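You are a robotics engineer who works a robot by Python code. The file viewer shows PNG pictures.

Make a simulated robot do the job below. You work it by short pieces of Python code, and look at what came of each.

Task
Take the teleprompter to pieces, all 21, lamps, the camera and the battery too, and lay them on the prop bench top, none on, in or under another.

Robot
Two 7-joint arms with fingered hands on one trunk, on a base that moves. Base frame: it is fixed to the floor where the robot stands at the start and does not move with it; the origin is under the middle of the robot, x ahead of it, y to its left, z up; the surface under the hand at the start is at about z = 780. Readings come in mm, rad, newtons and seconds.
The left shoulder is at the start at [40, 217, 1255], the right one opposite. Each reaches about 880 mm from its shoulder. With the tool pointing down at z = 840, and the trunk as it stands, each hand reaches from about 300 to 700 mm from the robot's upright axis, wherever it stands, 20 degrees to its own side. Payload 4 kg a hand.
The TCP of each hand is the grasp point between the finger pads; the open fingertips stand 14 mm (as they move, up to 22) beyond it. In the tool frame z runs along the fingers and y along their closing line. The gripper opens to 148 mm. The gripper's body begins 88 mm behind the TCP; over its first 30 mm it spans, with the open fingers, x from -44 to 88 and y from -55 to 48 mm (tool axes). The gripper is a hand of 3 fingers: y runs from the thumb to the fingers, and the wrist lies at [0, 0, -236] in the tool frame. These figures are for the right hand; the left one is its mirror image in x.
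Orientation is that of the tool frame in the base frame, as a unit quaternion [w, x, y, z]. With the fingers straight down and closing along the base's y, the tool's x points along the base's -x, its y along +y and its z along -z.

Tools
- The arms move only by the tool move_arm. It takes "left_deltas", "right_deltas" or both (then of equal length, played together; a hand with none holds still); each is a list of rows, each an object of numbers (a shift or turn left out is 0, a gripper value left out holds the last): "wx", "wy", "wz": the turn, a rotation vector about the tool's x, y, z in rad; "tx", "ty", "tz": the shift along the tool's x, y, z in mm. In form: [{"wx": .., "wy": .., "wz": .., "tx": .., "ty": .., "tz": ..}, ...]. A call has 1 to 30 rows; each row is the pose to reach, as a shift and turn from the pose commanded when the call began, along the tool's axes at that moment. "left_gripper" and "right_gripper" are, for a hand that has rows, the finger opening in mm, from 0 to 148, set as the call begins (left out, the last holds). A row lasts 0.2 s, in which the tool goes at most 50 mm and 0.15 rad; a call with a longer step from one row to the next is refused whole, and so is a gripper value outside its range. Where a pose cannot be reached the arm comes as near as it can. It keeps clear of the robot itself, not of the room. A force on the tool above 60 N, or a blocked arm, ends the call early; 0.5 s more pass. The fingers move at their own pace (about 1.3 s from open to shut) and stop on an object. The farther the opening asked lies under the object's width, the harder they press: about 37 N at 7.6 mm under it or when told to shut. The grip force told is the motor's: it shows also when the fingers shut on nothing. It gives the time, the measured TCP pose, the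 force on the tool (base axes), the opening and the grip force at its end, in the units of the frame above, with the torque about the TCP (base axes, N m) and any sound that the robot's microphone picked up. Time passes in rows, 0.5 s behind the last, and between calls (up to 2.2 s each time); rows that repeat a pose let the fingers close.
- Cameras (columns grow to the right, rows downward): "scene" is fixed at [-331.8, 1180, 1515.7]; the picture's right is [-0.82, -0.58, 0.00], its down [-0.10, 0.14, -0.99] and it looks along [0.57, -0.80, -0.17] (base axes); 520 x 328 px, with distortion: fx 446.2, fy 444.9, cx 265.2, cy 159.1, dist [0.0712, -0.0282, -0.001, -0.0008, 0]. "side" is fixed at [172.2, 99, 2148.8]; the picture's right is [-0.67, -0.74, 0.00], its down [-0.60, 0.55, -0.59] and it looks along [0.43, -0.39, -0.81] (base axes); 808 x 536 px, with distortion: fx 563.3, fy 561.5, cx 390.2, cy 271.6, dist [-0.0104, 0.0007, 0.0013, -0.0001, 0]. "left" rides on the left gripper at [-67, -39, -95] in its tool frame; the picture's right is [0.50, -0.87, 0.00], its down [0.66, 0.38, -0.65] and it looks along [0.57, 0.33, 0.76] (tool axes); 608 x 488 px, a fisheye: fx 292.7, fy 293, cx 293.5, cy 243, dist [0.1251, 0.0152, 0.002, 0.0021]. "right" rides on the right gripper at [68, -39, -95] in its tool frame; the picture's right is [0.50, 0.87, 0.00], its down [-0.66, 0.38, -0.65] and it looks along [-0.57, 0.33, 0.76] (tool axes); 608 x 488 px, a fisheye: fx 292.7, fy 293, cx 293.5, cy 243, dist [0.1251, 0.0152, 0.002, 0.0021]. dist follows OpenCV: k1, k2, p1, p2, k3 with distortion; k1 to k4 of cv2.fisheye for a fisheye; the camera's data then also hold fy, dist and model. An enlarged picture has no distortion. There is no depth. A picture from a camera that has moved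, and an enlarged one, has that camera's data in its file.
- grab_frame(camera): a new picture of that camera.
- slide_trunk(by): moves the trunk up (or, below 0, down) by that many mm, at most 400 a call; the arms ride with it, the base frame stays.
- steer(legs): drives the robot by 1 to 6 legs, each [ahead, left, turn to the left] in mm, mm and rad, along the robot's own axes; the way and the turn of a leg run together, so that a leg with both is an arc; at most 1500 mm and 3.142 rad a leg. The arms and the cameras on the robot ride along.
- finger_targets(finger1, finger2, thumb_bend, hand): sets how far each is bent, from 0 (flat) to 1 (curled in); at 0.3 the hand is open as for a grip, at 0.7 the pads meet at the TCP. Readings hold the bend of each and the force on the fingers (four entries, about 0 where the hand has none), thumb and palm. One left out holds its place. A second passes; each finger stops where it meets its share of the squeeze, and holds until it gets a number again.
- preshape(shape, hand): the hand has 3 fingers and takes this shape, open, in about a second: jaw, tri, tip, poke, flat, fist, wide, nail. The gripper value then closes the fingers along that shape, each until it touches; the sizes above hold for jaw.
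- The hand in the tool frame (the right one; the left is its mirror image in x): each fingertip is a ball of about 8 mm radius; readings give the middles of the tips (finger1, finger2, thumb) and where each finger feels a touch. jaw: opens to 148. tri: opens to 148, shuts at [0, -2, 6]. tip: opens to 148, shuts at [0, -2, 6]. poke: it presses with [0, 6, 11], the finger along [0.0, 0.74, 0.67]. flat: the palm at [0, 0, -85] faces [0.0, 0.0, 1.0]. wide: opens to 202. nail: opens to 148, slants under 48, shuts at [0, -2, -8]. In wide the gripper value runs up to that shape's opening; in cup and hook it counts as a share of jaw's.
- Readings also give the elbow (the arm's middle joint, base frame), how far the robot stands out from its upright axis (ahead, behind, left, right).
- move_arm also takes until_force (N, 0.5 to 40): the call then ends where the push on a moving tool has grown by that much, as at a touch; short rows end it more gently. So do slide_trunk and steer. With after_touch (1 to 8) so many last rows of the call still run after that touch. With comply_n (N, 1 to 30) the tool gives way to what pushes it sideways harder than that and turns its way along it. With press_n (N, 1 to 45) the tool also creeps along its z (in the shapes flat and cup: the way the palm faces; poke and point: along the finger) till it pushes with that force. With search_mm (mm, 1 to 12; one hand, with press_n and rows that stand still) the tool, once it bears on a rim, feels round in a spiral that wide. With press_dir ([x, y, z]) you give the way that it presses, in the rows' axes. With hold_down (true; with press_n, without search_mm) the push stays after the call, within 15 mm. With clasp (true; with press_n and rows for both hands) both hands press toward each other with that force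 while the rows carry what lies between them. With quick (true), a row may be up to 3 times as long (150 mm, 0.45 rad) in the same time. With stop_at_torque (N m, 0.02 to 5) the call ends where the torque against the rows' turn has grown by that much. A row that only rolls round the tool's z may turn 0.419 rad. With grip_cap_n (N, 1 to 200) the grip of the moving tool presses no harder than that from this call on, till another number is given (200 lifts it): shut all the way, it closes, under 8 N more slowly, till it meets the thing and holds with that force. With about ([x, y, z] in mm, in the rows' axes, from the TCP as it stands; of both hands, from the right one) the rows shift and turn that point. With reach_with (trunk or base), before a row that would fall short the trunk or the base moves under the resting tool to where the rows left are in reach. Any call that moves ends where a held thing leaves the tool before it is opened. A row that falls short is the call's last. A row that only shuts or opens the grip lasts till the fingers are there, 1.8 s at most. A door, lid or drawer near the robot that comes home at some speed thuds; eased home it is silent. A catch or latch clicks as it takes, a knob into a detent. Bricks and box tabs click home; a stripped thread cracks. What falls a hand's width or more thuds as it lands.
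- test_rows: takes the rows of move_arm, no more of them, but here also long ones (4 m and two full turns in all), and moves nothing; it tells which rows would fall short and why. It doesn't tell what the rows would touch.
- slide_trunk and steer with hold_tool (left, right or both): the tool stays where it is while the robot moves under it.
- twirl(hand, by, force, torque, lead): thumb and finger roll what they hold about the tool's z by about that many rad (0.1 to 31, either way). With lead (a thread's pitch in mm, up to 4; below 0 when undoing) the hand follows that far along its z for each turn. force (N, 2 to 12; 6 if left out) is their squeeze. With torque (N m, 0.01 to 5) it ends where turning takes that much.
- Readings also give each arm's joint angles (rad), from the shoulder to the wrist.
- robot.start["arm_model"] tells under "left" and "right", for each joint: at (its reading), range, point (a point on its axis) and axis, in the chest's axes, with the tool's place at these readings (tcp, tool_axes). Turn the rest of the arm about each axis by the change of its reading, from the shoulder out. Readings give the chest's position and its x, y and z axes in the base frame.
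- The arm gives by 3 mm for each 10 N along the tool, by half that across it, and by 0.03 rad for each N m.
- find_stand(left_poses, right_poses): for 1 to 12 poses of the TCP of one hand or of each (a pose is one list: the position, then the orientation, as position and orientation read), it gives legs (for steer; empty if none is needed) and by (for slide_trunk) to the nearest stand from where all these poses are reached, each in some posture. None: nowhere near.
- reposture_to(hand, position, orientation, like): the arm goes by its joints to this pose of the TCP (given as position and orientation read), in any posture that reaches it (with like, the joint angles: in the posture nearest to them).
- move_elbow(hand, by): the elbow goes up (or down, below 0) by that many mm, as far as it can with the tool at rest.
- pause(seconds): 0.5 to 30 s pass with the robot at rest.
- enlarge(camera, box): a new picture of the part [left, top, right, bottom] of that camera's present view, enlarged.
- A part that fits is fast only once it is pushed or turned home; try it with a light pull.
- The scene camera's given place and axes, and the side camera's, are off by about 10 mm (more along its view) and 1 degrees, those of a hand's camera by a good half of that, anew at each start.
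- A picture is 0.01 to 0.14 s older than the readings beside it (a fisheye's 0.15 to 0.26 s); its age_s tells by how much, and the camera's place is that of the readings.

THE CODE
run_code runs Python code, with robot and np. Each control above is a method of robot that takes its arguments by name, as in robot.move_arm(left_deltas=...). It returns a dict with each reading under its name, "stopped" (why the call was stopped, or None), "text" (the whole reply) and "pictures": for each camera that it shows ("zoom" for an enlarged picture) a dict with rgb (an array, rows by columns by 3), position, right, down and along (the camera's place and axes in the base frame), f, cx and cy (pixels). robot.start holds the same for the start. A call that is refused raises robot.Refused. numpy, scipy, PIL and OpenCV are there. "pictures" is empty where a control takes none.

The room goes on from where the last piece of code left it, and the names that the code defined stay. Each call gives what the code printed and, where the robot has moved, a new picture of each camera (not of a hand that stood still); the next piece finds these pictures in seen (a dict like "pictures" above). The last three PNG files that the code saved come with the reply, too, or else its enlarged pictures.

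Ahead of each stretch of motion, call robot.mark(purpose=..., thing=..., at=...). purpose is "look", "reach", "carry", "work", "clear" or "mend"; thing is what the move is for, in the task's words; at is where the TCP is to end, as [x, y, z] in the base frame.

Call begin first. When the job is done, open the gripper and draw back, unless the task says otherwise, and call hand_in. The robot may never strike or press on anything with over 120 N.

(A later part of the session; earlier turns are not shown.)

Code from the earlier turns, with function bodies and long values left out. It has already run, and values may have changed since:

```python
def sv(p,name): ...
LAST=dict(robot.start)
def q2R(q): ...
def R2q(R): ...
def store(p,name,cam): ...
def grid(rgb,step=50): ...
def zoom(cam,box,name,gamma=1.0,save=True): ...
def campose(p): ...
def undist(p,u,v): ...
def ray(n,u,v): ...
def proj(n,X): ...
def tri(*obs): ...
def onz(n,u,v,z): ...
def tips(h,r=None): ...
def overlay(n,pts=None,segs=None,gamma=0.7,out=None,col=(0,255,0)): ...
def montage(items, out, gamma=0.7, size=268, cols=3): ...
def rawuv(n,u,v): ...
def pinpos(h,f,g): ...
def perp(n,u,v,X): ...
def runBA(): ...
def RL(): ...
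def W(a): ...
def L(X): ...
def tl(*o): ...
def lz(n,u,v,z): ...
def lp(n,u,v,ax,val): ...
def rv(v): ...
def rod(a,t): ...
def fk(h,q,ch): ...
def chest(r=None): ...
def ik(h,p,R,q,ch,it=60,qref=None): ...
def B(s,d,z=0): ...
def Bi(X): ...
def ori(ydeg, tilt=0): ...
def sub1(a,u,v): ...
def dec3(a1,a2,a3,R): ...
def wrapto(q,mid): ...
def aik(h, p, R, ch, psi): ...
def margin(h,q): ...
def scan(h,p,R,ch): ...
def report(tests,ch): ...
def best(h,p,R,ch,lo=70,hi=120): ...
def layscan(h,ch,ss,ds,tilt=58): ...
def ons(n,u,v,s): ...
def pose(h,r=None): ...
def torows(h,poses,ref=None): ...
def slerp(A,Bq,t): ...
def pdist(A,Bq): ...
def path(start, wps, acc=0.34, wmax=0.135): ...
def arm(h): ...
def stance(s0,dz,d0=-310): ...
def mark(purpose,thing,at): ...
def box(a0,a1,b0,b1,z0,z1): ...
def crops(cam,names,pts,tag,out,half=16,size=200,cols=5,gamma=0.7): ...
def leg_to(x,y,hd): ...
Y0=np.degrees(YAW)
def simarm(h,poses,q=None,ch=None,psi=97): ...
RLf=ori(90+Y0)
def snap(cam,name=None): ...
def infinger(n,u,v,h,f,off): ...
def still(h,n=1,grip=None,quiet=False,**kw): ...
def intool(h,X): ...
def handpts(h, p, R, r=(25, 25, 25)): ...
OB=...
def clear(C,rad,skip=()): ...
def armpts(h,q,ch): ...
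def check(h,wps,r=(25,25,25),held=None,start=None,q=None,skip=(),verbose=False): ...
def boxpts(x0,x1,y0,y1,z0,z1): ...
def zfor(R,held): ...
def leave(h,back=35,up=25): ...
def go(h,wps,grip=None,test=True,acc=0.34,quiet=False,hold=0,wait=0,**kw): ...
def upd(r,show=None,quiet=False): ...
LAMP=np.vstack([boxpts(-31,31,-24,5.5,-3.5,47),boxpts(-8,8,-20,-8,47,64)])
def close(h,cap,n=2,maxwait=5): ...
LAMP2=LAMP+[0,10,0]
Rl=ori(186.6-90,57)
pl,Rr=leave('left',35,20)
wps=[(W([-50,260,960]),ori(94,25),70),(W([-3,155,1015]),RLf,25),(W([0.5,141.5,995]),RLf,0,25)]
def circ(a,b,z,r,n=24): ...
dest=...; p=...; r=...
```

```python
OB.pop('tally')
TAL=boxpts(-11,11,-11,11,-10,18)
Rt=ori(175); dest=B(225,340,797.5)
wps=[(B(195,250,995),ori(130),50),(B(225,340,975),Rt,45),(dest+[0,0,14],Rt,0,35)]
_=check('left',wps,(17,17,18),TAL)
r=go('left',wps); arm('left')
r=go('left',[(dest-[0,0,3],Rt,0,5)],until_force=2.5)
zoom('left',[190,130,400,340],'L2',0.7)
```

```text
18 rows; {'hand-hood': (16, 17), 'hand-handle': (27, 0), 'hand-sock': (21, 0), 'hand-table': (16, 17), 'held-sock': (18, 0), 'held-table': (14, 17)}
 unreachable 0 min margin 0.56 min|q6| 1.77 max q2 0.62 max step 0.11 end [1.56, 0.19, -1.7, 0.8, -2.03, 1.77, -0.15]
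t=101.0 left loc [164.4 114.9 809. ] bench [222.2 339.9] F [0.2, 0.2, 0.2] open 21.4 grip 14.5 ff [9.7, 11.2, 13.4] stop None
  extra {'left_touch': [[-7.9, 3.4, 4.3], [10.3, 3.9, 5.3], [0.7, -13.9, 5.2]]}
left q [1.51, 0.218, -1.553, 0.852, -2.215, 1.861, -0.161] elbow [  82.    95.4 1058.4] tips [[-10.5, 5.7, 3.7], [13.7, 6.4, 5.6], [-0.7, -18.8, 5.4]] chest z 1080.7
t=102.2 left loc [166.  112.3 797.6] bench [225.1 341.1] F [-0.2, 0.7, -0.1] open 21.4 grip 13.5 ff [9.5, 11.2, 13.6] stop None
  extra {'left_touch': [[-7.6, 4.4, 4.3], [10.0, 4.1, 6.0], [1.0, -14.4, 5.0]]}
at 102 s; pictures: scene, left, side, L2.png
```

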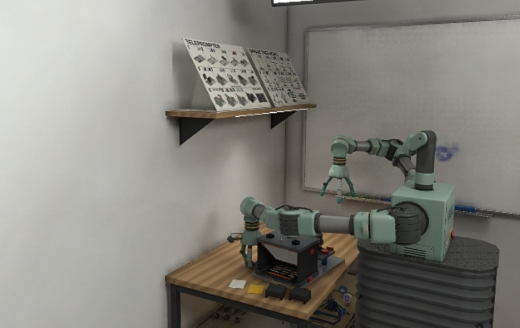

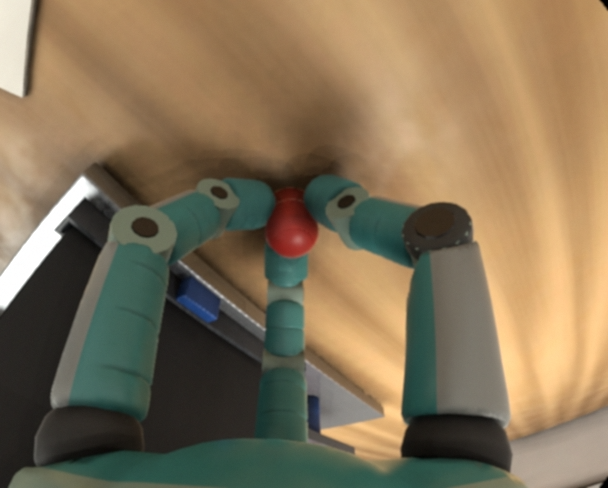

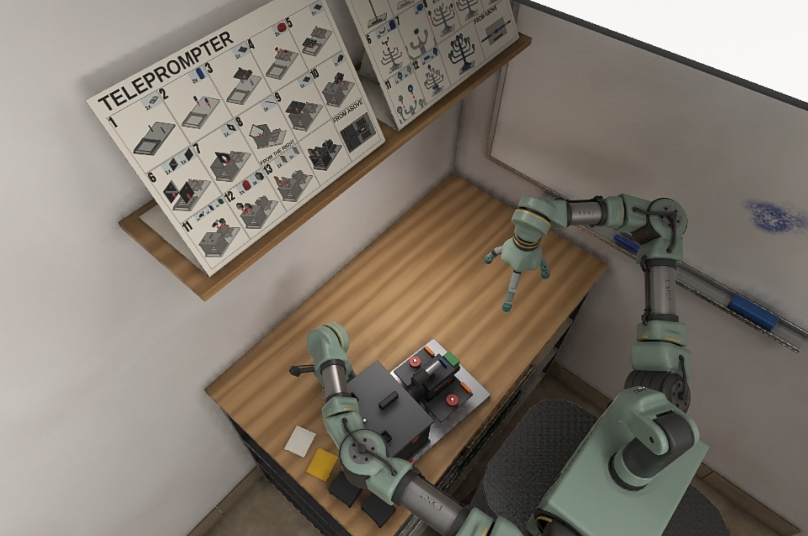

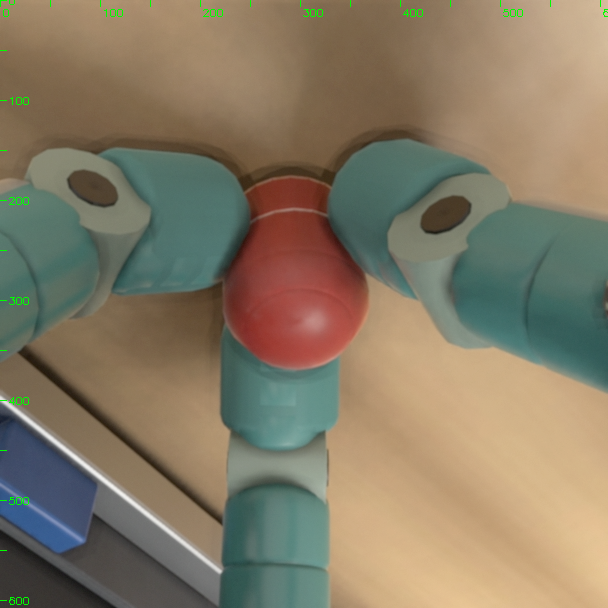

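```python
CMD={}
def ref(h): return CMD.get(h) or pose(h)
def go(h,wps,grip=None,test=True,acc=0.34,quiet=False,hold=0,wait=0,**kw):
    st=ref(h); ps=[st]*wait+path(st,wps,acc=acc); ps+= [ps[-1]]*hold
    if len(ps)>30:
        n=int(np.ceil(len(ps)/30)); m=int(np.ceil(len(ps)/n)); chunks=[ps[i:i+m] for i in range(0,len(ps),m)]
    else: chunks=[ps]
    if test:
        idx=np.unique(np.linspace(0,len(ps)-1,min(30,len(ps))).round().astype(int))
        t=robot.test_rows(**{h+'_deltas':torows(h,[ps[i] for i in idx],st)})
        if 'every row is in reach' not in t['text']: raise RuntimeError(t['text'])
    for c in chunks:
        a={h+'_deltas':torows(h,c,ref(h))}
        if grip is not None: a[h+'_gripper']=grip
        r=upd(robot.move_arm(**a,**kw),show=h,quiet=quiet)
        e=pdist(c[-1],pose(h))
        if r['stopped'] or e[0]>6 or any(k in kw for k in('press_n','comply_n')):
            CMD[h]=pose(h)
            if not r['stopped']: print('  off target by',round(e[0],1),round(e[1],3))
        else: CMD[h]=slerp(c[-1],pose(h),0.4)
        if r['stopped']: break
    return r
p,R=pose('left'); mark('clear','tally lamp',p+[0,0,200])
Rg=ori(90+Y0,45); park=W([0,245,1000])
wps=[(p+[0,0,40],R,10,25),(B(215,345,985),R,50),(B(90,260,1020),ori(120,15),60),(park,Rg,0,35)]
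_=check('left',wps,(29,29,29))
r=go('left',wps,grip=44,wait=2); arm('left')
OB['tally']=tuple(np.c_[L(B(225,341,780))-[11,11,0],L(B(225,341,780))+[11,11,28]].ravel())
zoom('side',[250,320,420,520],'S8',0.7)
```

```text
21 rows; {'hand-hood': (18, 0), 'hand-table': (11, 0)}
 unreachable 0 min margin 0.55 min|q6| 1.66 max q2 0.98 max step 0.15 end [1.94, 0.98, -1.9, 1.34, -1.14, 1.76, -1.97]
t=109.0 left loc [ -2.9 244.7 997.3] bench [ 69.6 193.2] F [-0.3, 0.4, -0.3] open 42.5 grip 0.0 ff [0.0, 0.0, 0.0] stop None
left q [1.607, 1.007, -1.335, 1.37, -1.485, 1.958, -1.88] elbow [-162.4  -50.4 1098.1] tips [[-24.9, 15.5, 6.0], [26.2, 14.0, 6.7], [-0.3, -29.5, 6.1]] chest z 1079.1
at 109 s; pictures: scene, left, side, S8.png
```

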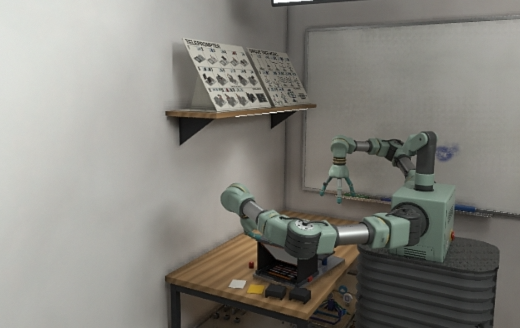

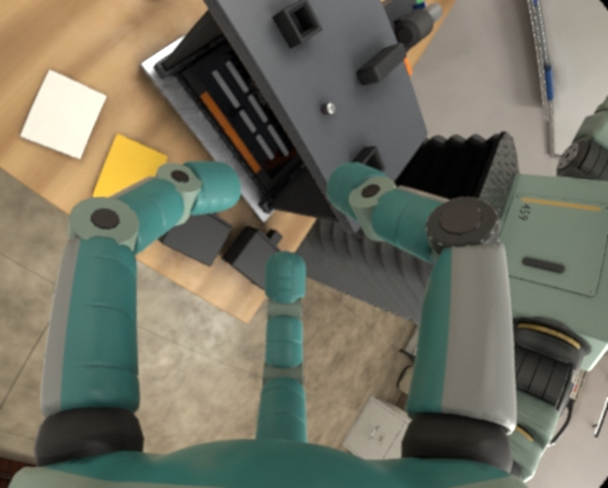

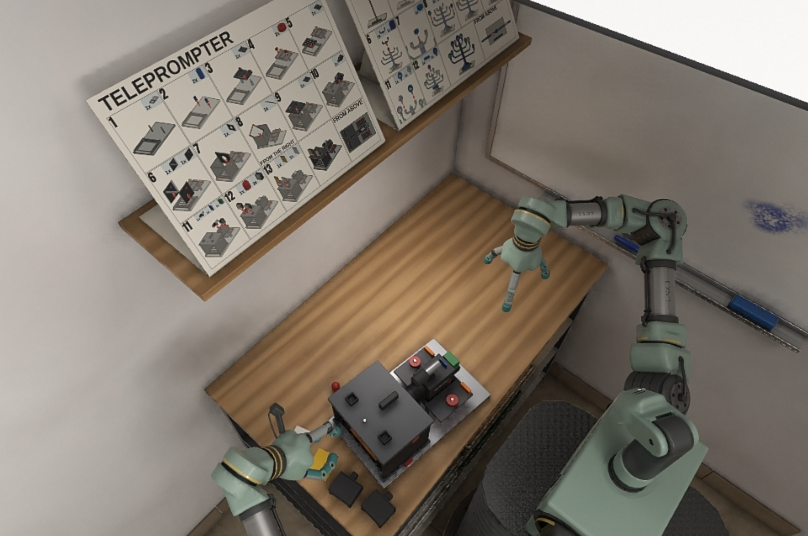

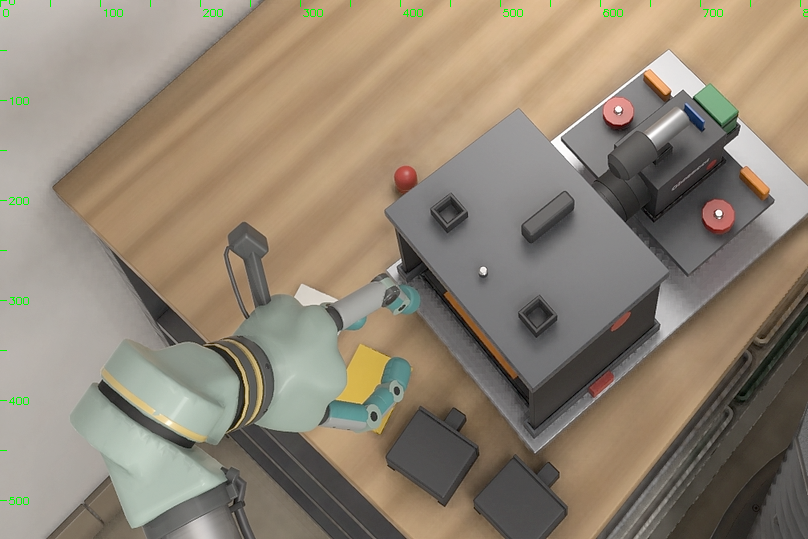

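```python
zoom('right',[140,225,310,400],'R7',0.5)
print('cam top far rear',*tl(('S5',410,123),('R3',136,414)))
print('cam top near front',*tl(('S5',347,371),('R3',447,403)))
print('card',*tl(('S5',463,200),('R3',226,363),('C4',279,95)),*tl(('S5',418,157),('R3',191,425),('C4',242,90)))
print('batt',*tl(('S5',478,106),('R3',78,349)),*tl(('S5',508,211),('R3',191,286)))
print('plate',*tl(('R3',570,192),('C4',323,305)),*tl(('R3',289,16),('S5',639,398)),*tl(('S5',105,244),('R3',314,540)))
print('knob top centre',*tl(('S5',499,436),('R3',402,174),('C4',340,242)))
print('mic rear',*tl(('S5',409,188),('R3',254,454),('R6',337,243)),lp('R6',337,243,0,0))
Rm=ori(180+Y0); hv=W([-9,-68,985]); mark('reach','microphone',W([-9,-68,939]))
wps=[(W([-9,-100,1010]),Rm,30),(hv,Rm,0,25)]
_=check('right',wps,(36,36,36))
r=go('right',wps,grip=56); arm('right')
zoom('right',[170,60,470,360],'R8',0.6,save=False)
def cyl_b(a,z,b0,b1,r):
    t=np.linspace(0,2*np.pi,25); out=[]
    for b in(b0,b1):
        c=W(np.c_[a+r*np.cos(t),np.full(25,b),z+r*np.sin(t)]); out+=list(zip(c,c[1:]))
    return out
overlay('R8',segs=cyl_b(0,933,-84,-39,10)+cyl_b(0,933,-39,-8,15)+box(-28.5,28.5,-116,-30,845,899.5)+box(-12,12,-102,-100,899.5,915)+box(-19,19,-140,-119,867,895.5),gamma=0.6)
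```

```text
cam top far rear [  29.4 -114.6  900. ] [0.3 0.3]
cam top near front [-27.7 -30.6 900.1] [0.6 0.6]
card [ -11.  -101.3  915.5] [0.9 1.4 0.5] [  13.3 -100.8  914.5] [0.9 0.8 0.7]
batt [  19.5 -140.2  896.1] [0.3 0.3] [ -18.4 -119.3  894.8] [0.7 0.7]
plate [-88.1 -18.2 837.9] [0.3 0.3] [ -87.8 -126.8  838.6] [0.4 0.4] [ 87.5 -17.1 838.3] [0.2 0.2]
knob top centre [-67.8 -72.6 851.3] [0.2 0.3 0.1]
mic rear [  0.1 -82.9 934.4] [0.1 0.1 0.1] [  0.  -81.9 933.5]
10 rows; {'hand-camera': (18, 9)}
 unreachable 0 min margin 0.64 min|q6| 2.0 max q2 0.94 max step 0.11 end [1.89, 0.31, -1.56, 1.71, -1.92, 2.0, 0.9]
t=112.3 right loc [ -7.7 -69.6 984. ] bench [379.8 142.8] F [0.1, 0.7, -0.1] open 55.7 grip 0.1 ff [0.0, 0.1, 0.1] stop None
right q [2.002, 0.314, -1.7, 1.731, -1.749, 1.833, 0.949] elbow [ 652.1   57.9 1223.6] tips [[30.7, 18.4, 6.1], [-31.0, 17.8, 5.2], [0.2, -36.0, 5.7]] chest z 1078.8
at 112 s; pictures: scene, right, side, R7.png, R8.png
```

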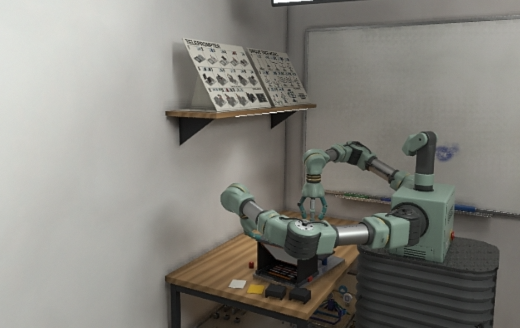

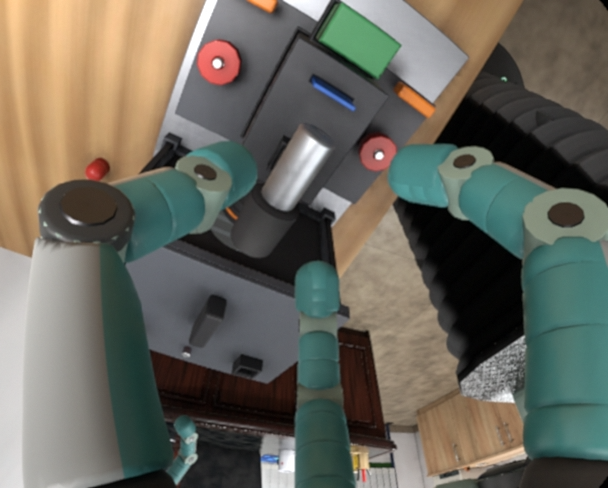

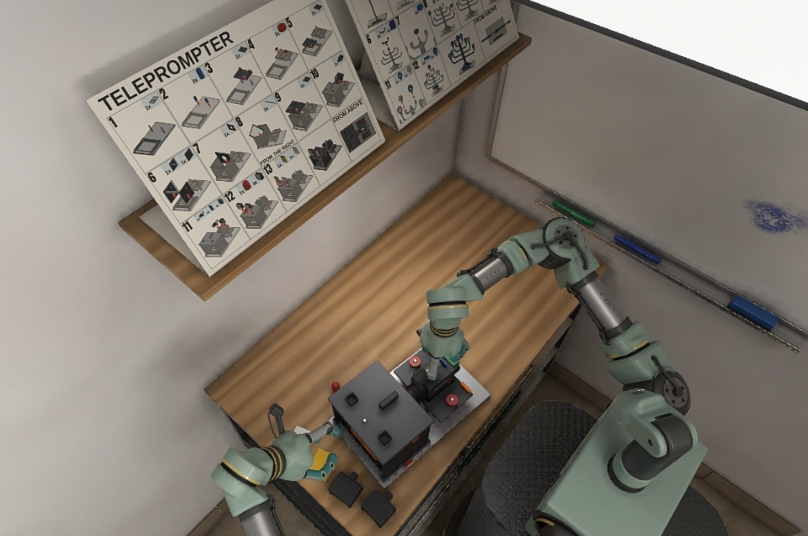

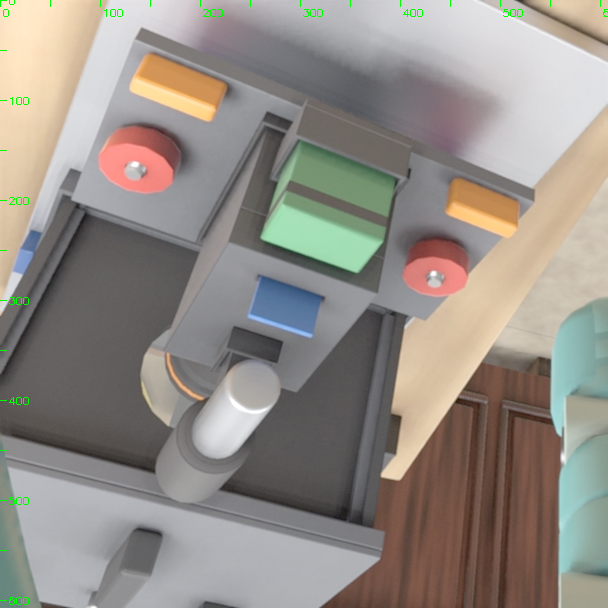

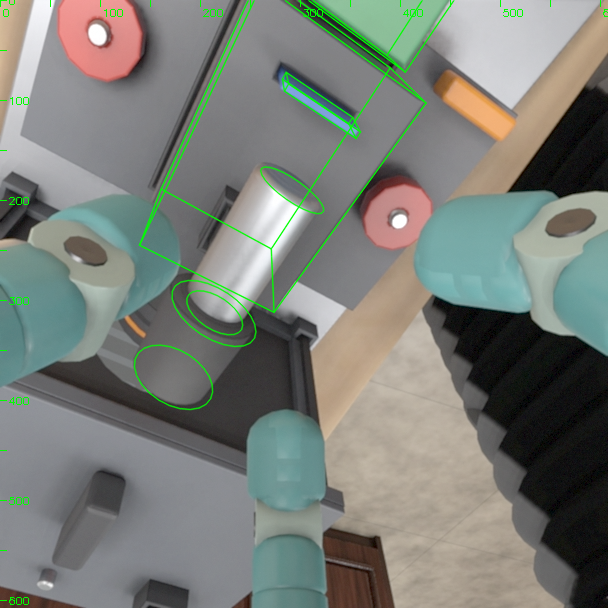

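```python
p=W([-8,-67,938.5]); mark('reach','microphone',p)
r=go('right',[(p,Rm,0,12)],until_force=3)
if not r['stopped']:
    r=close('right',14)
    mark('carry','microphone',B(925,360,812))
    p,R=ref('right')
    r=go('right',[(p+[0,0,30],Rm,0,12)],until_force=10); print(LAST['right_fingertips'])
zoom('right',[190,100,440,350],'R8',0.6)
zoom('side',[398,335,478,415],'S5b',0.55)
```

```text
t=114.7 right loc [ -8.8 -67.7 938.5] bench [377.7 142. ] F [-0.3, 0.2, -0.2] open 55.7 grip 0.1 ff [0.1, 0.1, 0.0] stop None
t=116.5 right loc [ -8.7 -68.6 939.1] bench [378.6 142. ] F [-0.19, 0.24, 0.06] open 20.8 grip 0.0 ff [0.3, 2.2, 1.5] stop None
  extra {'right_touch': [None, [-10.2, 1.3, 6.6], [0.1, -17.8, 5.0]]}
t=117.0 right loc [ -7.1 -67.5 937.3] bench [377.8 143.7] F [-1.52, 1.0, 0.0] open 19.5 grip 13.9 ff [7.3, 9.8, 12.7] stop None
  extra {'right_touch': [[6.3, 3.3, 4.1], [-4.2, 1.9, 5.0], [-0.1, -18.3, 5.7]]}
  tips [[9.9, 6.9, 4.6], [-5.6, 7.2, 6.6], [-0.5, -23.0, 5.6]]
t=118.9 right loc [ -6.5 -69.2 968.4] bench [379.6 144. ] F [0.1, -0.3, -1.0] open 18.6 grip 13.4 ff [8.8, 12.8, 16.8] stop None
  extra {'right_touch': [[6.6, 2.4, 2.2], [-3.0, 0.6, 5.2], [-0.4, -19.2, 4.7]], 'heard': 'pop'}
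[[8.8, 6.0, 3.4], [-3.6, 5.7, 4.6], [0.5, -24.1, 6.3]]
at 119 s; pictures: scene, right, side, R8.png, S5b.png
```

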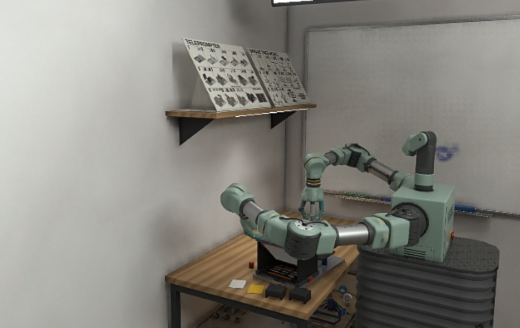

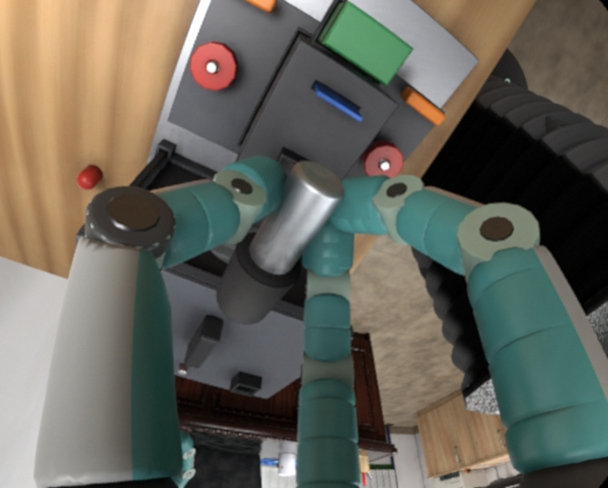

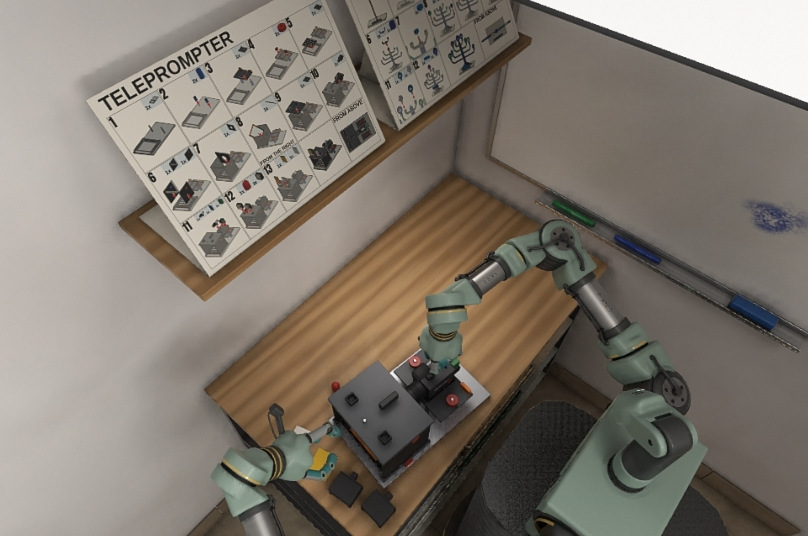

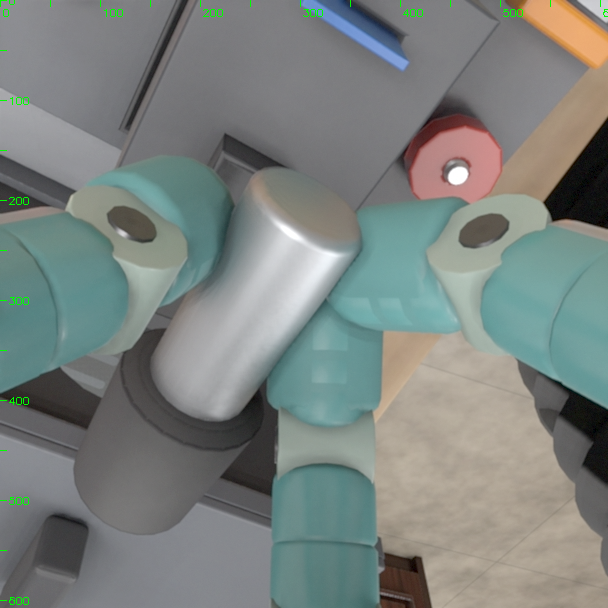

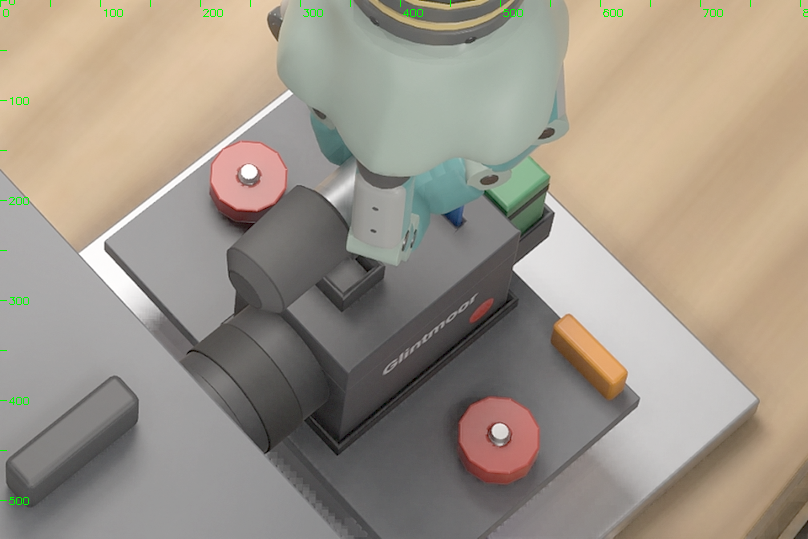

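```python
def ontool(h,n,u,v,ax,val):
    c,d=ray(n,u,v); p,R=pose(h); c=(c-p)@R; d=d@R; return c+d*(val-c[ax])/d[ax]
print('rear',ontool('right','R8',305,212,0,16),'foam rear',ontool('right','R8',200,390,0,-28),'front',ontool('right','S5b',251,281,1,-8.5))
MIC=np.vstack([boxpts(-62,-28,-8.5-11,-8.5+11,5-11,5+11),boxpts(-28,16,-15.5,-1.5,-2,12),boxpts(-21,-7,-15,-2,12,39)])
Rl=ori(186.6-12,47); dest=B(915,358,zfor(Rl,MIC)); print(dest[2])
wps=[(B(520,170,985),Rm,80),(B(880,320,900),ori(176,38),60),(dest+[0,0,22],Rl,0,30)]
_=check('right',wps,(12,12,24),MIC,skip=('camera',))
```

```text
rear [ 16.  -11.7   2.2] foam rear [-28.  -7.   6.] front [-60.9  -8.5  10.6]
805.1352286391991
17 rows; {'hand-table': (30, 16), 'hand-tray': (11, 16), 'held-table': (22, 16)}
 unreachable 0 min margin 0.65 min|q6| 0.71 max q2 1.16 max step 0.14 end [1.38, 1.12, -1.59, 1.22, -2.17, 0.71, 0.37]
at 119 s; pictures: none, as the robot has not moved
```

```python
for s,d,hd in [(965,320,-60),(975,300,-70),(950,345,-40),(930,365,-30)]:
    Rl=ori(186.6+hd,47); dest=B(s,d,zfor(Rl,MIC)); print(s,d,hd)
    wps=[(B(520,170,985),Rm,80),(B(s-50,d-30,900),ori(186.6+hd*.9,38),60),(dest+[0,0,22],Rl,0,30)]
    _=check('right',wps,(12,12,24),MIC,skip=('camera',))
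```

```text
965 320 -60
18 rows; {'hand-table': (30, 17), 'hand-tray': (24, 17), 'held-table': (22, 17)}
 unreachable 0 min margin 0.05 min|q6| 1.34 max q2 1.06 max step 0.26 end [1.57, 0.95, -1.9, 1.18, -2.69, 1.34, 1.22]
975 300 -70
18 rows; {'hand-table': (30, 17), 'hand-tray': (26, 17), 'held-table': (22, 17)}
 unreachable 0 min margin 0.11 min|q6| 1.49 max q2 1.06 max step 0.23 end [1.56, 0.93, -1.9, 1.15, -2.73, 1.49, 1.27]
950 345 -40
18 rows; {'hand-table': (30, 17), 'hand-tray': (7, 17), 'held-table': (22, 17)}
 unreachable 0 min margin 0.2 min|q6| 1.1 max q2 1.09 max step 0.11 end [1.41, 1.04, -1.62, 1.23, -2.66, 1.1, 0.93]
930 365 -30
18 rows; {'hand-table': (30, 17), 'hand-tray': (14, 17), 'held-table': (22, 17)}
 unreachable 0 min margin 0.33 min|q6| 0.94 max q2 1.07 max step 0.11 end [1.41, 1.03, -1.62, 1.2, -2.53, 0.94, 0.79]
at 119 s; pictures: none, as the robot has not moved
```

```python
Rl=ori(186.6-30,47); dest=B(925,400,zfor(Rl,MIC))
wps=[(B(520,170,985),Rm,80),(B(870,350,900),ori(160,38),60),(dest+[0,0,14],Rl,0,30)]
_=check('right',wps,(12,12,24),MIC,skip=('camera',))
mark('carry','microphone',dest)
r=go('right',wps); arm('right')
r=go('right',[(dest-[0,0,2],Rl,0,5)],until_force=2)
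zoom('right',[190,100,440,350],'R8',0.6)
zoom('side',[430,190,560,290],'S9',0.7)
```

```text
18 rows; {'hand-table': (22, 17), 'held-table': (14, 17)}
 unreachable 0 min margin 0.42 min|q6| 0.88 max q2 1.02 max step 0.12 end [1.4, 0.91, -1.62, 0.99, -2.44, 0.88, 0.72]
t=123.9 right loc [ 328.7 -571.6  819.2] bench [925.3 402.7] F [-0.5, -0.3, -0.3] open 19.3 grip 14.7 ff [8.8, 13.1, 18.2] stop None
  extra {'right_touch': [[7.7, -0.4, 3.2], [-2.8, 0.3, 5.7], [0.0, -19.4, 4.4]]}
right q [1.536, 0.904, -1.881, 1.012, -2.332, 0.798, 0.827] elbow [ 834.8  -19.7 1062.6] tips [[9.4, 4.7, 3.3], [-4.2, 5.1, 4.7], [0.5, -24.1, 6.3]] chest z 1077.3
t=125.3 right loc [ 326.6 -571.6  802.2] bench [925.  400.6] F [-0.8, -0.1, -0.1] open 19.3 grip 14.0 ff [8.7, 13.2, 18.2] stop None
  extra {'right_touch': [[8.3, -0.6, 2.8], [-3.1, 0.1, 4.8], [0.0, -20.4, 5.2]]}
at 125 s; pictures: scene, right, side, R8.png, S9.png
```

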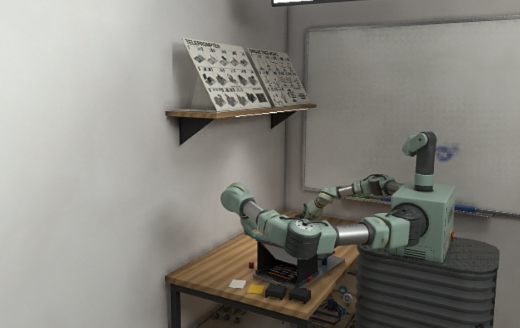

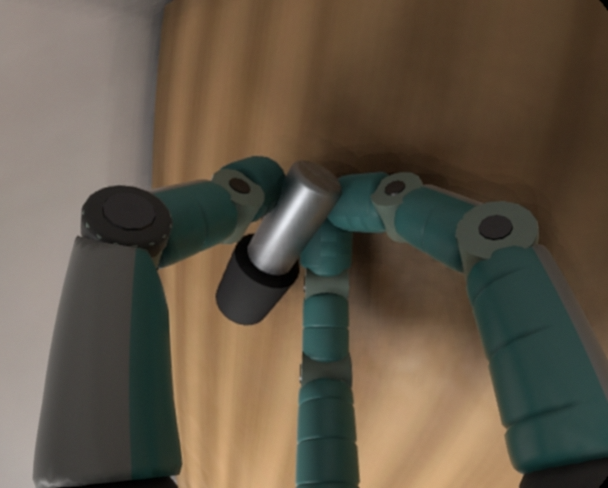

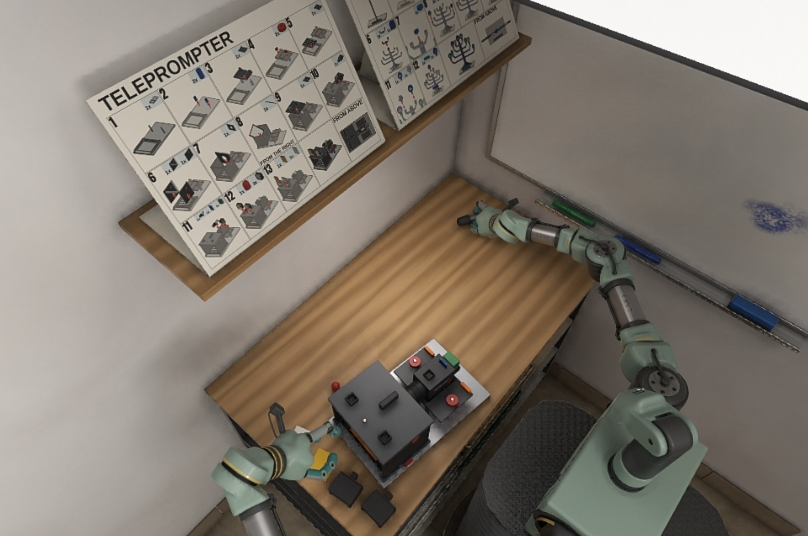

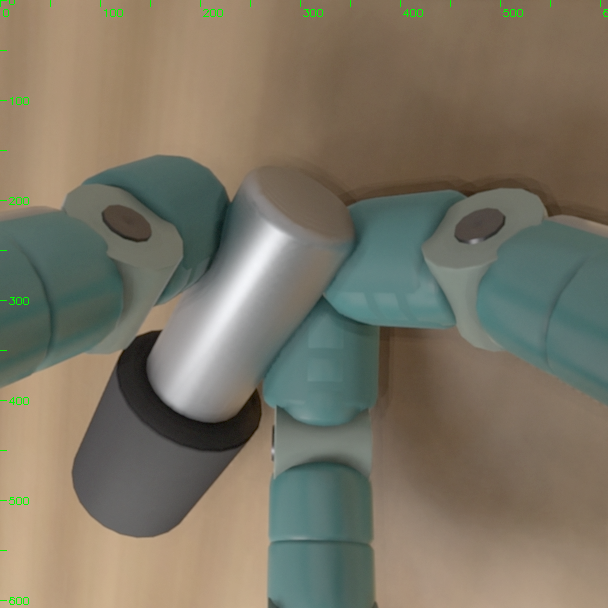

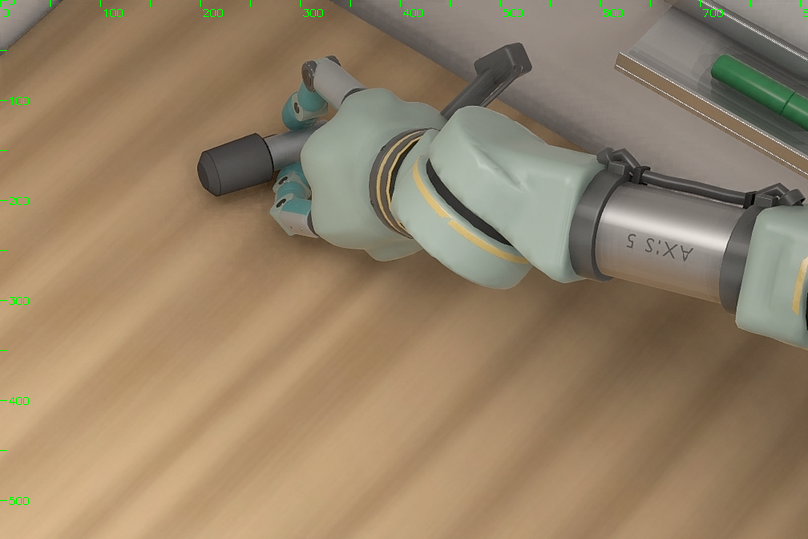

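```python
pl,Rr=leave('right',30,12); Rc=ori(270+Y0); hv=W([1,-104.3,945])
OB['camera']=(-30,30,-144,18,840,915)
mark('clear','microphone',pl)
r=go('right',[(pl,Rr,0,15)],grip=36,wait=2)
mark('reach','memory card',W([1,-104.3,915]))
wps=[(B(800,290,930),ori(190,22),70),(B(470,155,985),ori(262),40),(hv,Rc,0,25)]
_=check('right',wps,(26,26,26))
r=go('right',wps); arm('right')
zoom('right',[190,100,440,350],'R8',0.6,save=False)
overlay('R8',segs=box(-28.5,28.5,-116,-30,845,900)+box(-11,13,-102,-100,900,915)+box(-18.5,19.5,-140,-119,867,895.5),gamma=0.6)
zoom('side',[430,190,530,260],'S9',0.7)
```

```text
t=127.8 right loc [ 298.2 -561.   816.4] bench [910.4 374.1] F [-0.2, -0.7, 0.1] open 37.7 grip 0.1 ff [0.0, 0.1, 0.0] stop None
20 rows; {'hand-camera': (15, 19), 'hand-table': (18, 0)}
 unreachable 0 min margin 0.38 min|q6| 0.88 max q2 1.08 max step 0.25 end [1.84, 0.41, -1.61, 1.8, -1.94, 1.93, -0.67]
t=133.0 right loc [  -0.6 -104.4  943.1] bench [415.3 144.8] F [-0.2, 0.6, -1.8] open 37.7 grip 0.0 ff [0.1, 0.0, 0.1] stop None
right q [2.032, 0.386, -1.866, 1.82, -1.677, 1.639, -0.583] elbow [ 674.7   48.6 1229.2] tips [[22.2, 13.1, 5.7], [-22.6, 11.8, 4.9], [-0.6, -25.5, 6.0]] chest z 1079.3
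at 133 s; pictures: scene, right, side, R8.png, S9.png
```

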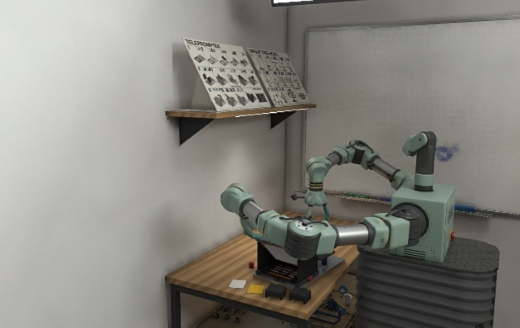

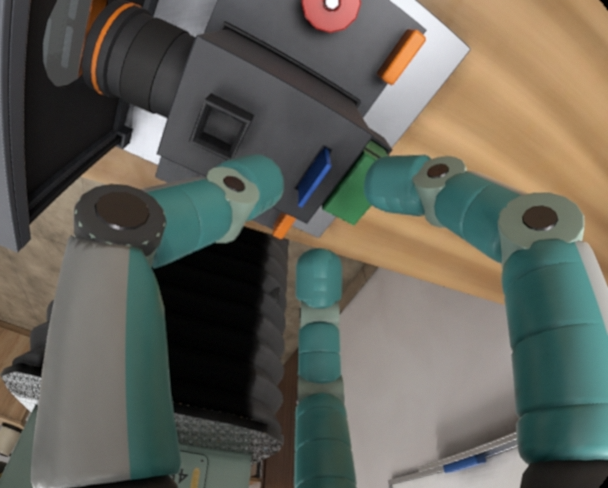

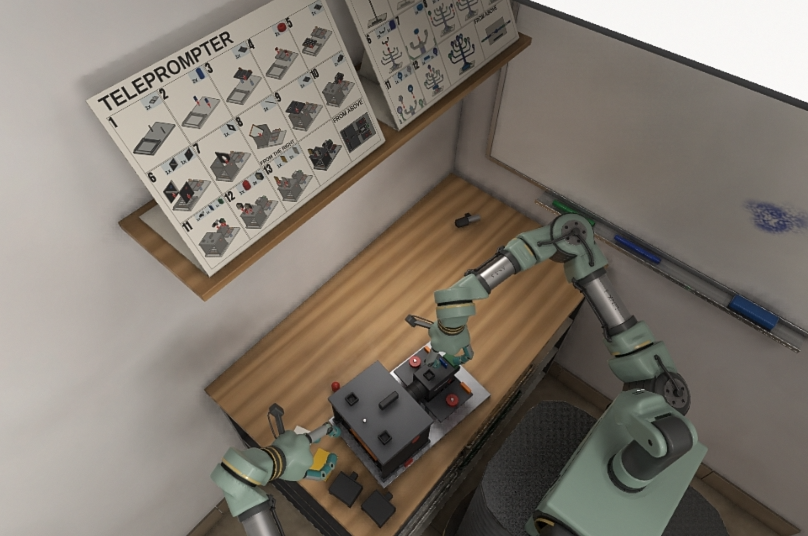

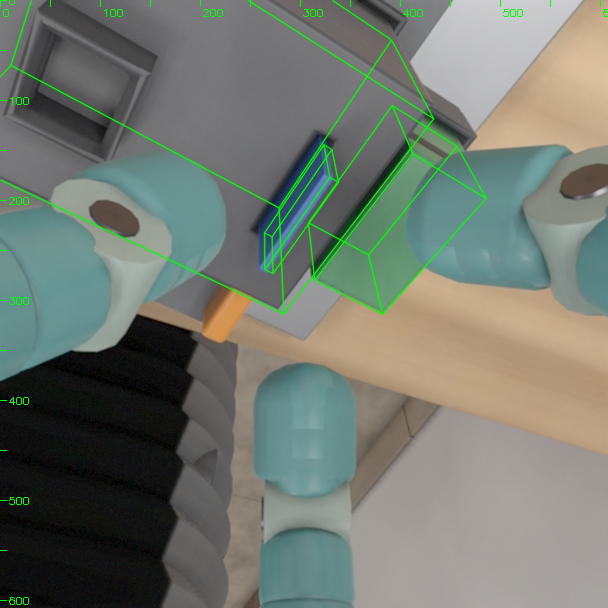

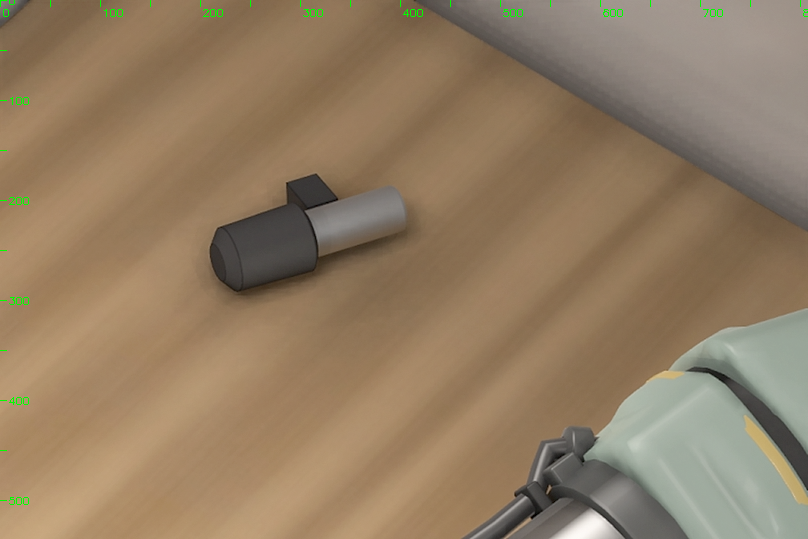

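```python
p=W([1.5,-103.3,914.5]); mark('reach','memory card',p)
r=go('right',[(W([1.5,-103.3,922]),Rc,3,12),(p,Rc,0,4)],until_force=2.5)
r=close('right',14)
mark('carry','memory card',B(925,310,800))
p,R=ref('right'); zg=pose('right')[0][2]
r=go('right',[(p+[0,0,30],Rc,0,12)],until_force=10); print(LAST['right_fingertips'])
zoom('right',[230,130,400,300],'R8',0.6)
zoom('side',[398,335,478,415],'S5b',0.55)
```

```text
t=135.1 right loc [   2.3 -102.7  917.4] bench [414.  147.9] F [-1.1, -0.2, 1.7] open 37.2 grip 0.0 ff [0.0, 2.2, 0.0] stop stopped in row 4 (right hand): the force on the tool changed by as much as was asked; the commanded pose now l
  extra {'right_touch': [None, [-24.0, 10.1, 15.3], None]}
t=137.1 right loc [   3.2 -102.1  917.1] bench [413.5 148.9] F [-0.82, -0.5, 2.61] open 3.0 grip 14.7 ff [0.0, 0.0, 11.9] stop None
  extra {'right_touch': [None, None, [0.7, -4.1, 4.6]]}
  tips [[6.1, 3.6, 5.7], [-6.3, 4.4, 5.4], [-0.5, -9.0, 5.2]]
t=138.8 right loc [   2.4 -103.5  947. ] bench [414.8 147.9] F [0.5, 0.1, 0.9] open 2.1 grip 13.4 ff [0.1, 0.0, 13.0] stop None
  extra {'right_touch': [None, None, [0.7, -3.7, 5.2]]}
[[4.6, 4.5, 4.8], [-6.3, 4.4, 5.4], [-0.5, -9.0, 5.2]]
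at 139 s; pictures: scene, right, side, R8.png, S5b.png
```

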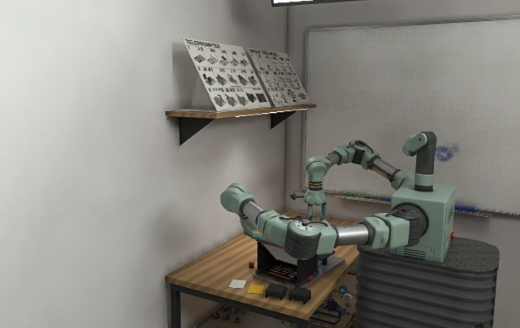

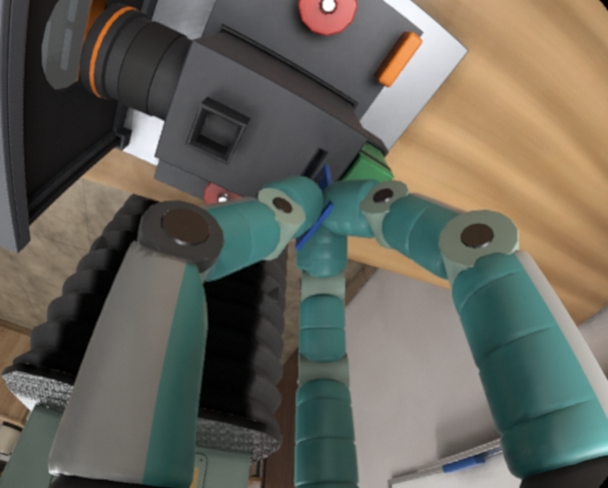

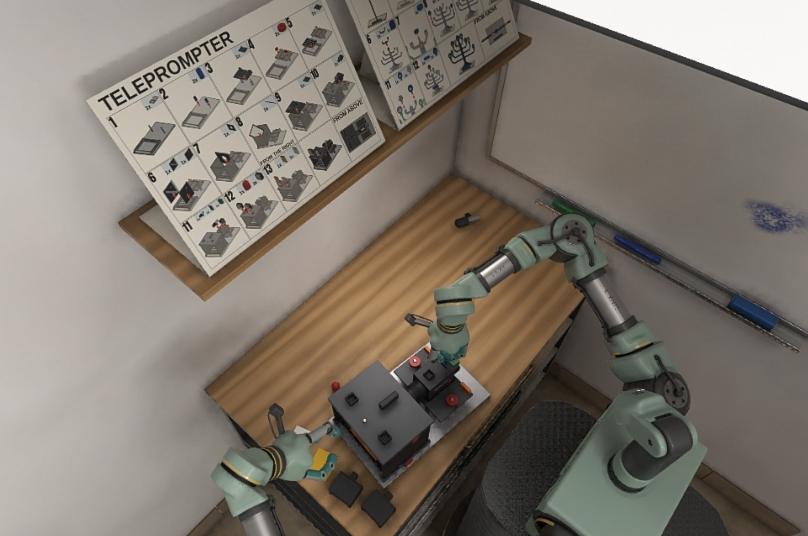

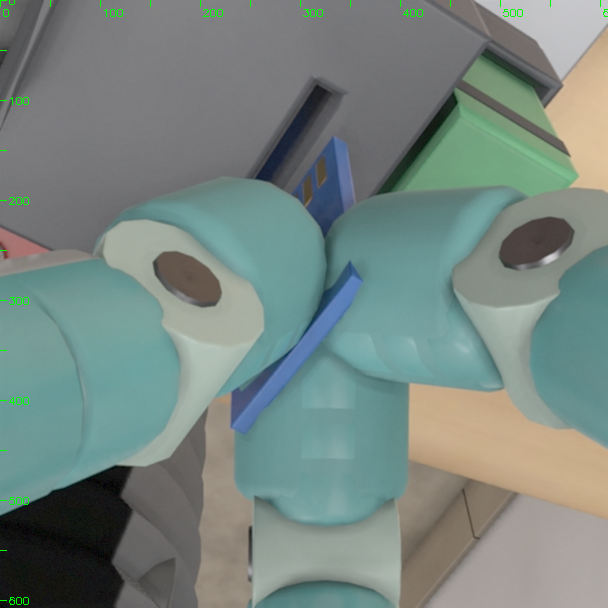

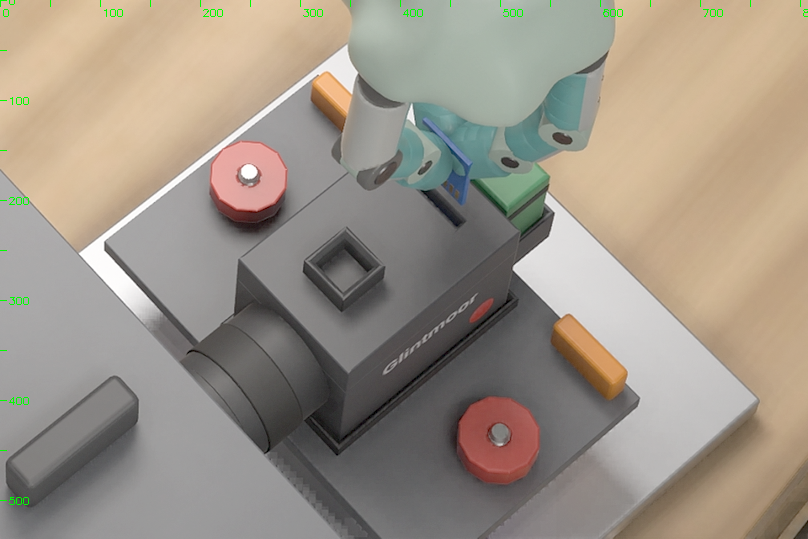

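```python
OB['camera']=(-29,29,-116,18,840,901); OB['batt']=(-22,22,-144,-116,849,896)
CARD=boxpts(-12,12,-3,-0.5,1.5,33.5)
Rl=ori(186.6-25,46); dest=B(925,305,zfor(Rl,CARD)+0.5); print(dest[2])
wps=[(B(520,160,965),ori(250),70),(B(865,265,890),ori(170,36),60),(dest+[0,0,20],Rl,12),(dest,Rl,0,8)]
_=check('right',wps,(8,8,9),CARD,skip=('camera','batt'))
mark('carry','memory card',dest)
r=go('right',wps); arm('right')
zoom('right',[230,130,400,300],'R8',0.6)
```

```text
803.4113855102071
20 rows; {'hand-table': (7, 19), 'hand-tray': (10, 18), 'held-table': (0, 19)}
 unreachable 0 min margin 0.26 min|q6| 0.92 max q2 1.27 max step 0.2 end [1.26, 1.21, -1.51, 1.45, -2.6, 0.92, 0.81]
t=143.8 right loc [ 232.5 -586.2  802.8] bench [925.8 305.4] F [-0.4, -0.1, 0.9] open 2.1 grip 14.2 ff [0.1, 0.0, 13.0] stop None
  extra {'right_touch': [None, None, [0.2, -4.2, 5.2]]}
right q [1.562, 1.204, -1.925, 1.485, -2.56, 0.831, 0.988] elbow [ 896.7 -112.3 1065.3] tips [[4.6, 4.5, 4.8], [-5.5, 4.4, 5.2], [-0.1, -9.0, 5.8]] chest z 1076.7
at 144 s; pictures: scene, right, side, R8.png
```

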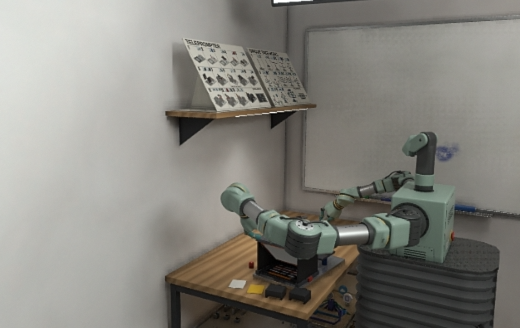

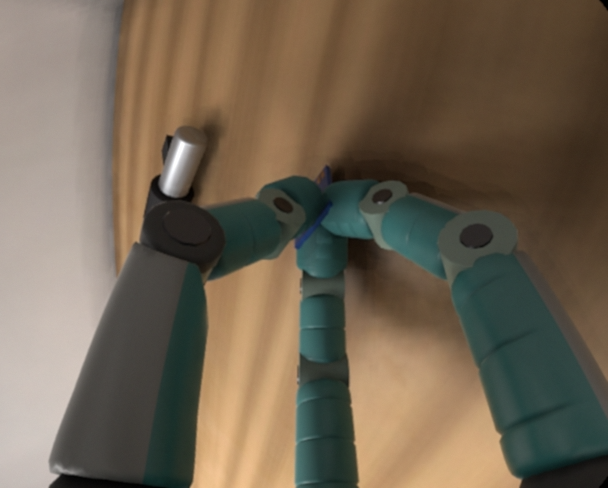

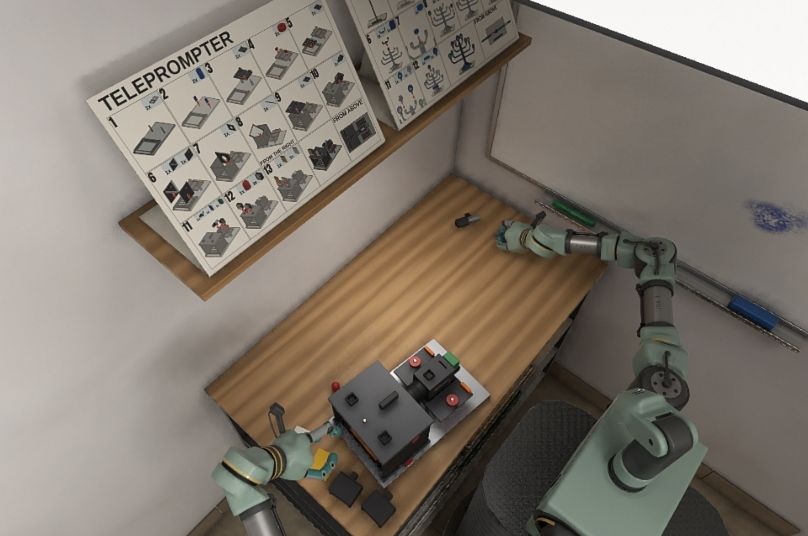

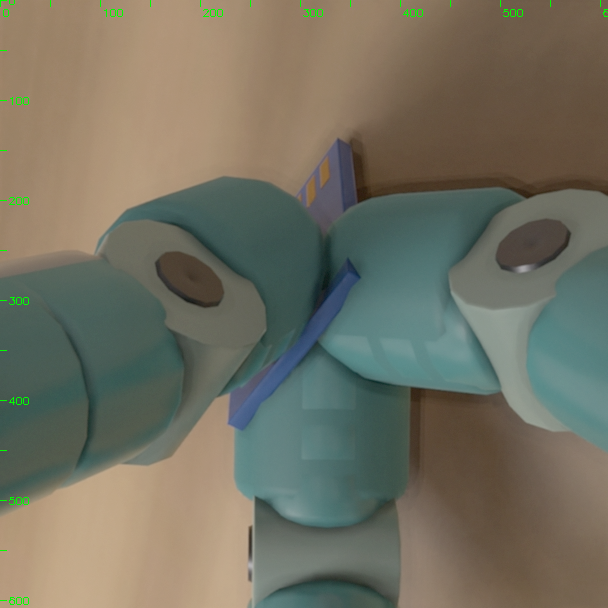

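```python
pl,Rr=leave('right',25,15); Rb=ori(90+Y0,-15); pb=W([0.6,-143,888.5]); hv=pb+[0,0,45]
mark('clear','memory card',pl)
r=go('right',[(pl,Rr,0,15)],grip=30,wait=2)
mark('reach','battery',pb)
wps=[(B(780,220,920),ori(140,18),70),(hv+[0,-25,35],Rb,30),(hv,Rb,0,25)]
_=check('right',wps,(44,44,44))
r=go('right',wps,grip=70); arm('right')
zoom('right',[190,80,460,350],'R8',0.6,save=False)
overlay('R8',segs=box(-28,29,-115.5,-30,845,900)+box(-18.5,19.5,-140,-119,867,895.5),gamma=0.6)
zoom('side',[450,200,550,270],'S9',0.7)
```

```text
t=146.4 right loc [ 207.8 -576.9  817.1] bench [913.  282.3] F [0.9, -0.9, 0.8] open 29.6 grip 0.1 ff [0.0, 0.0, 0.0] stop None
16 rows; {'hand-camera': (25, 15), 'hand-table': (13, 0), 'hand-tray': (27, 0)}
 unreachable 0 min margin 0.27 min|q6| 0.92 max q2 1.24 max step 0.33 end [1.85, 0.69, -1.7, 1.98, -1.76, 1.52, 2.54]
t=150.8 right loc [   1.5 -143.8  933.2] bench [454.5 141.2] F [0.1, 0.0, -0.1] open 69.6 grip 0.0 ff [0.0, 0.0, 0.0] stop None
right q [1.625, 0.682, -1.381, 1.993, -1.984, 1.812, 2.48] elbow [ 771.    33.3 1107.6] tips [[37.8, 21.7, 6.3], [-36.9, 21.9, 5.8], [0.0, -42.3, 6.1]] chest z 1084.5
at 151 s; pictures: scene, right, side, R8.png, S9.png
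```

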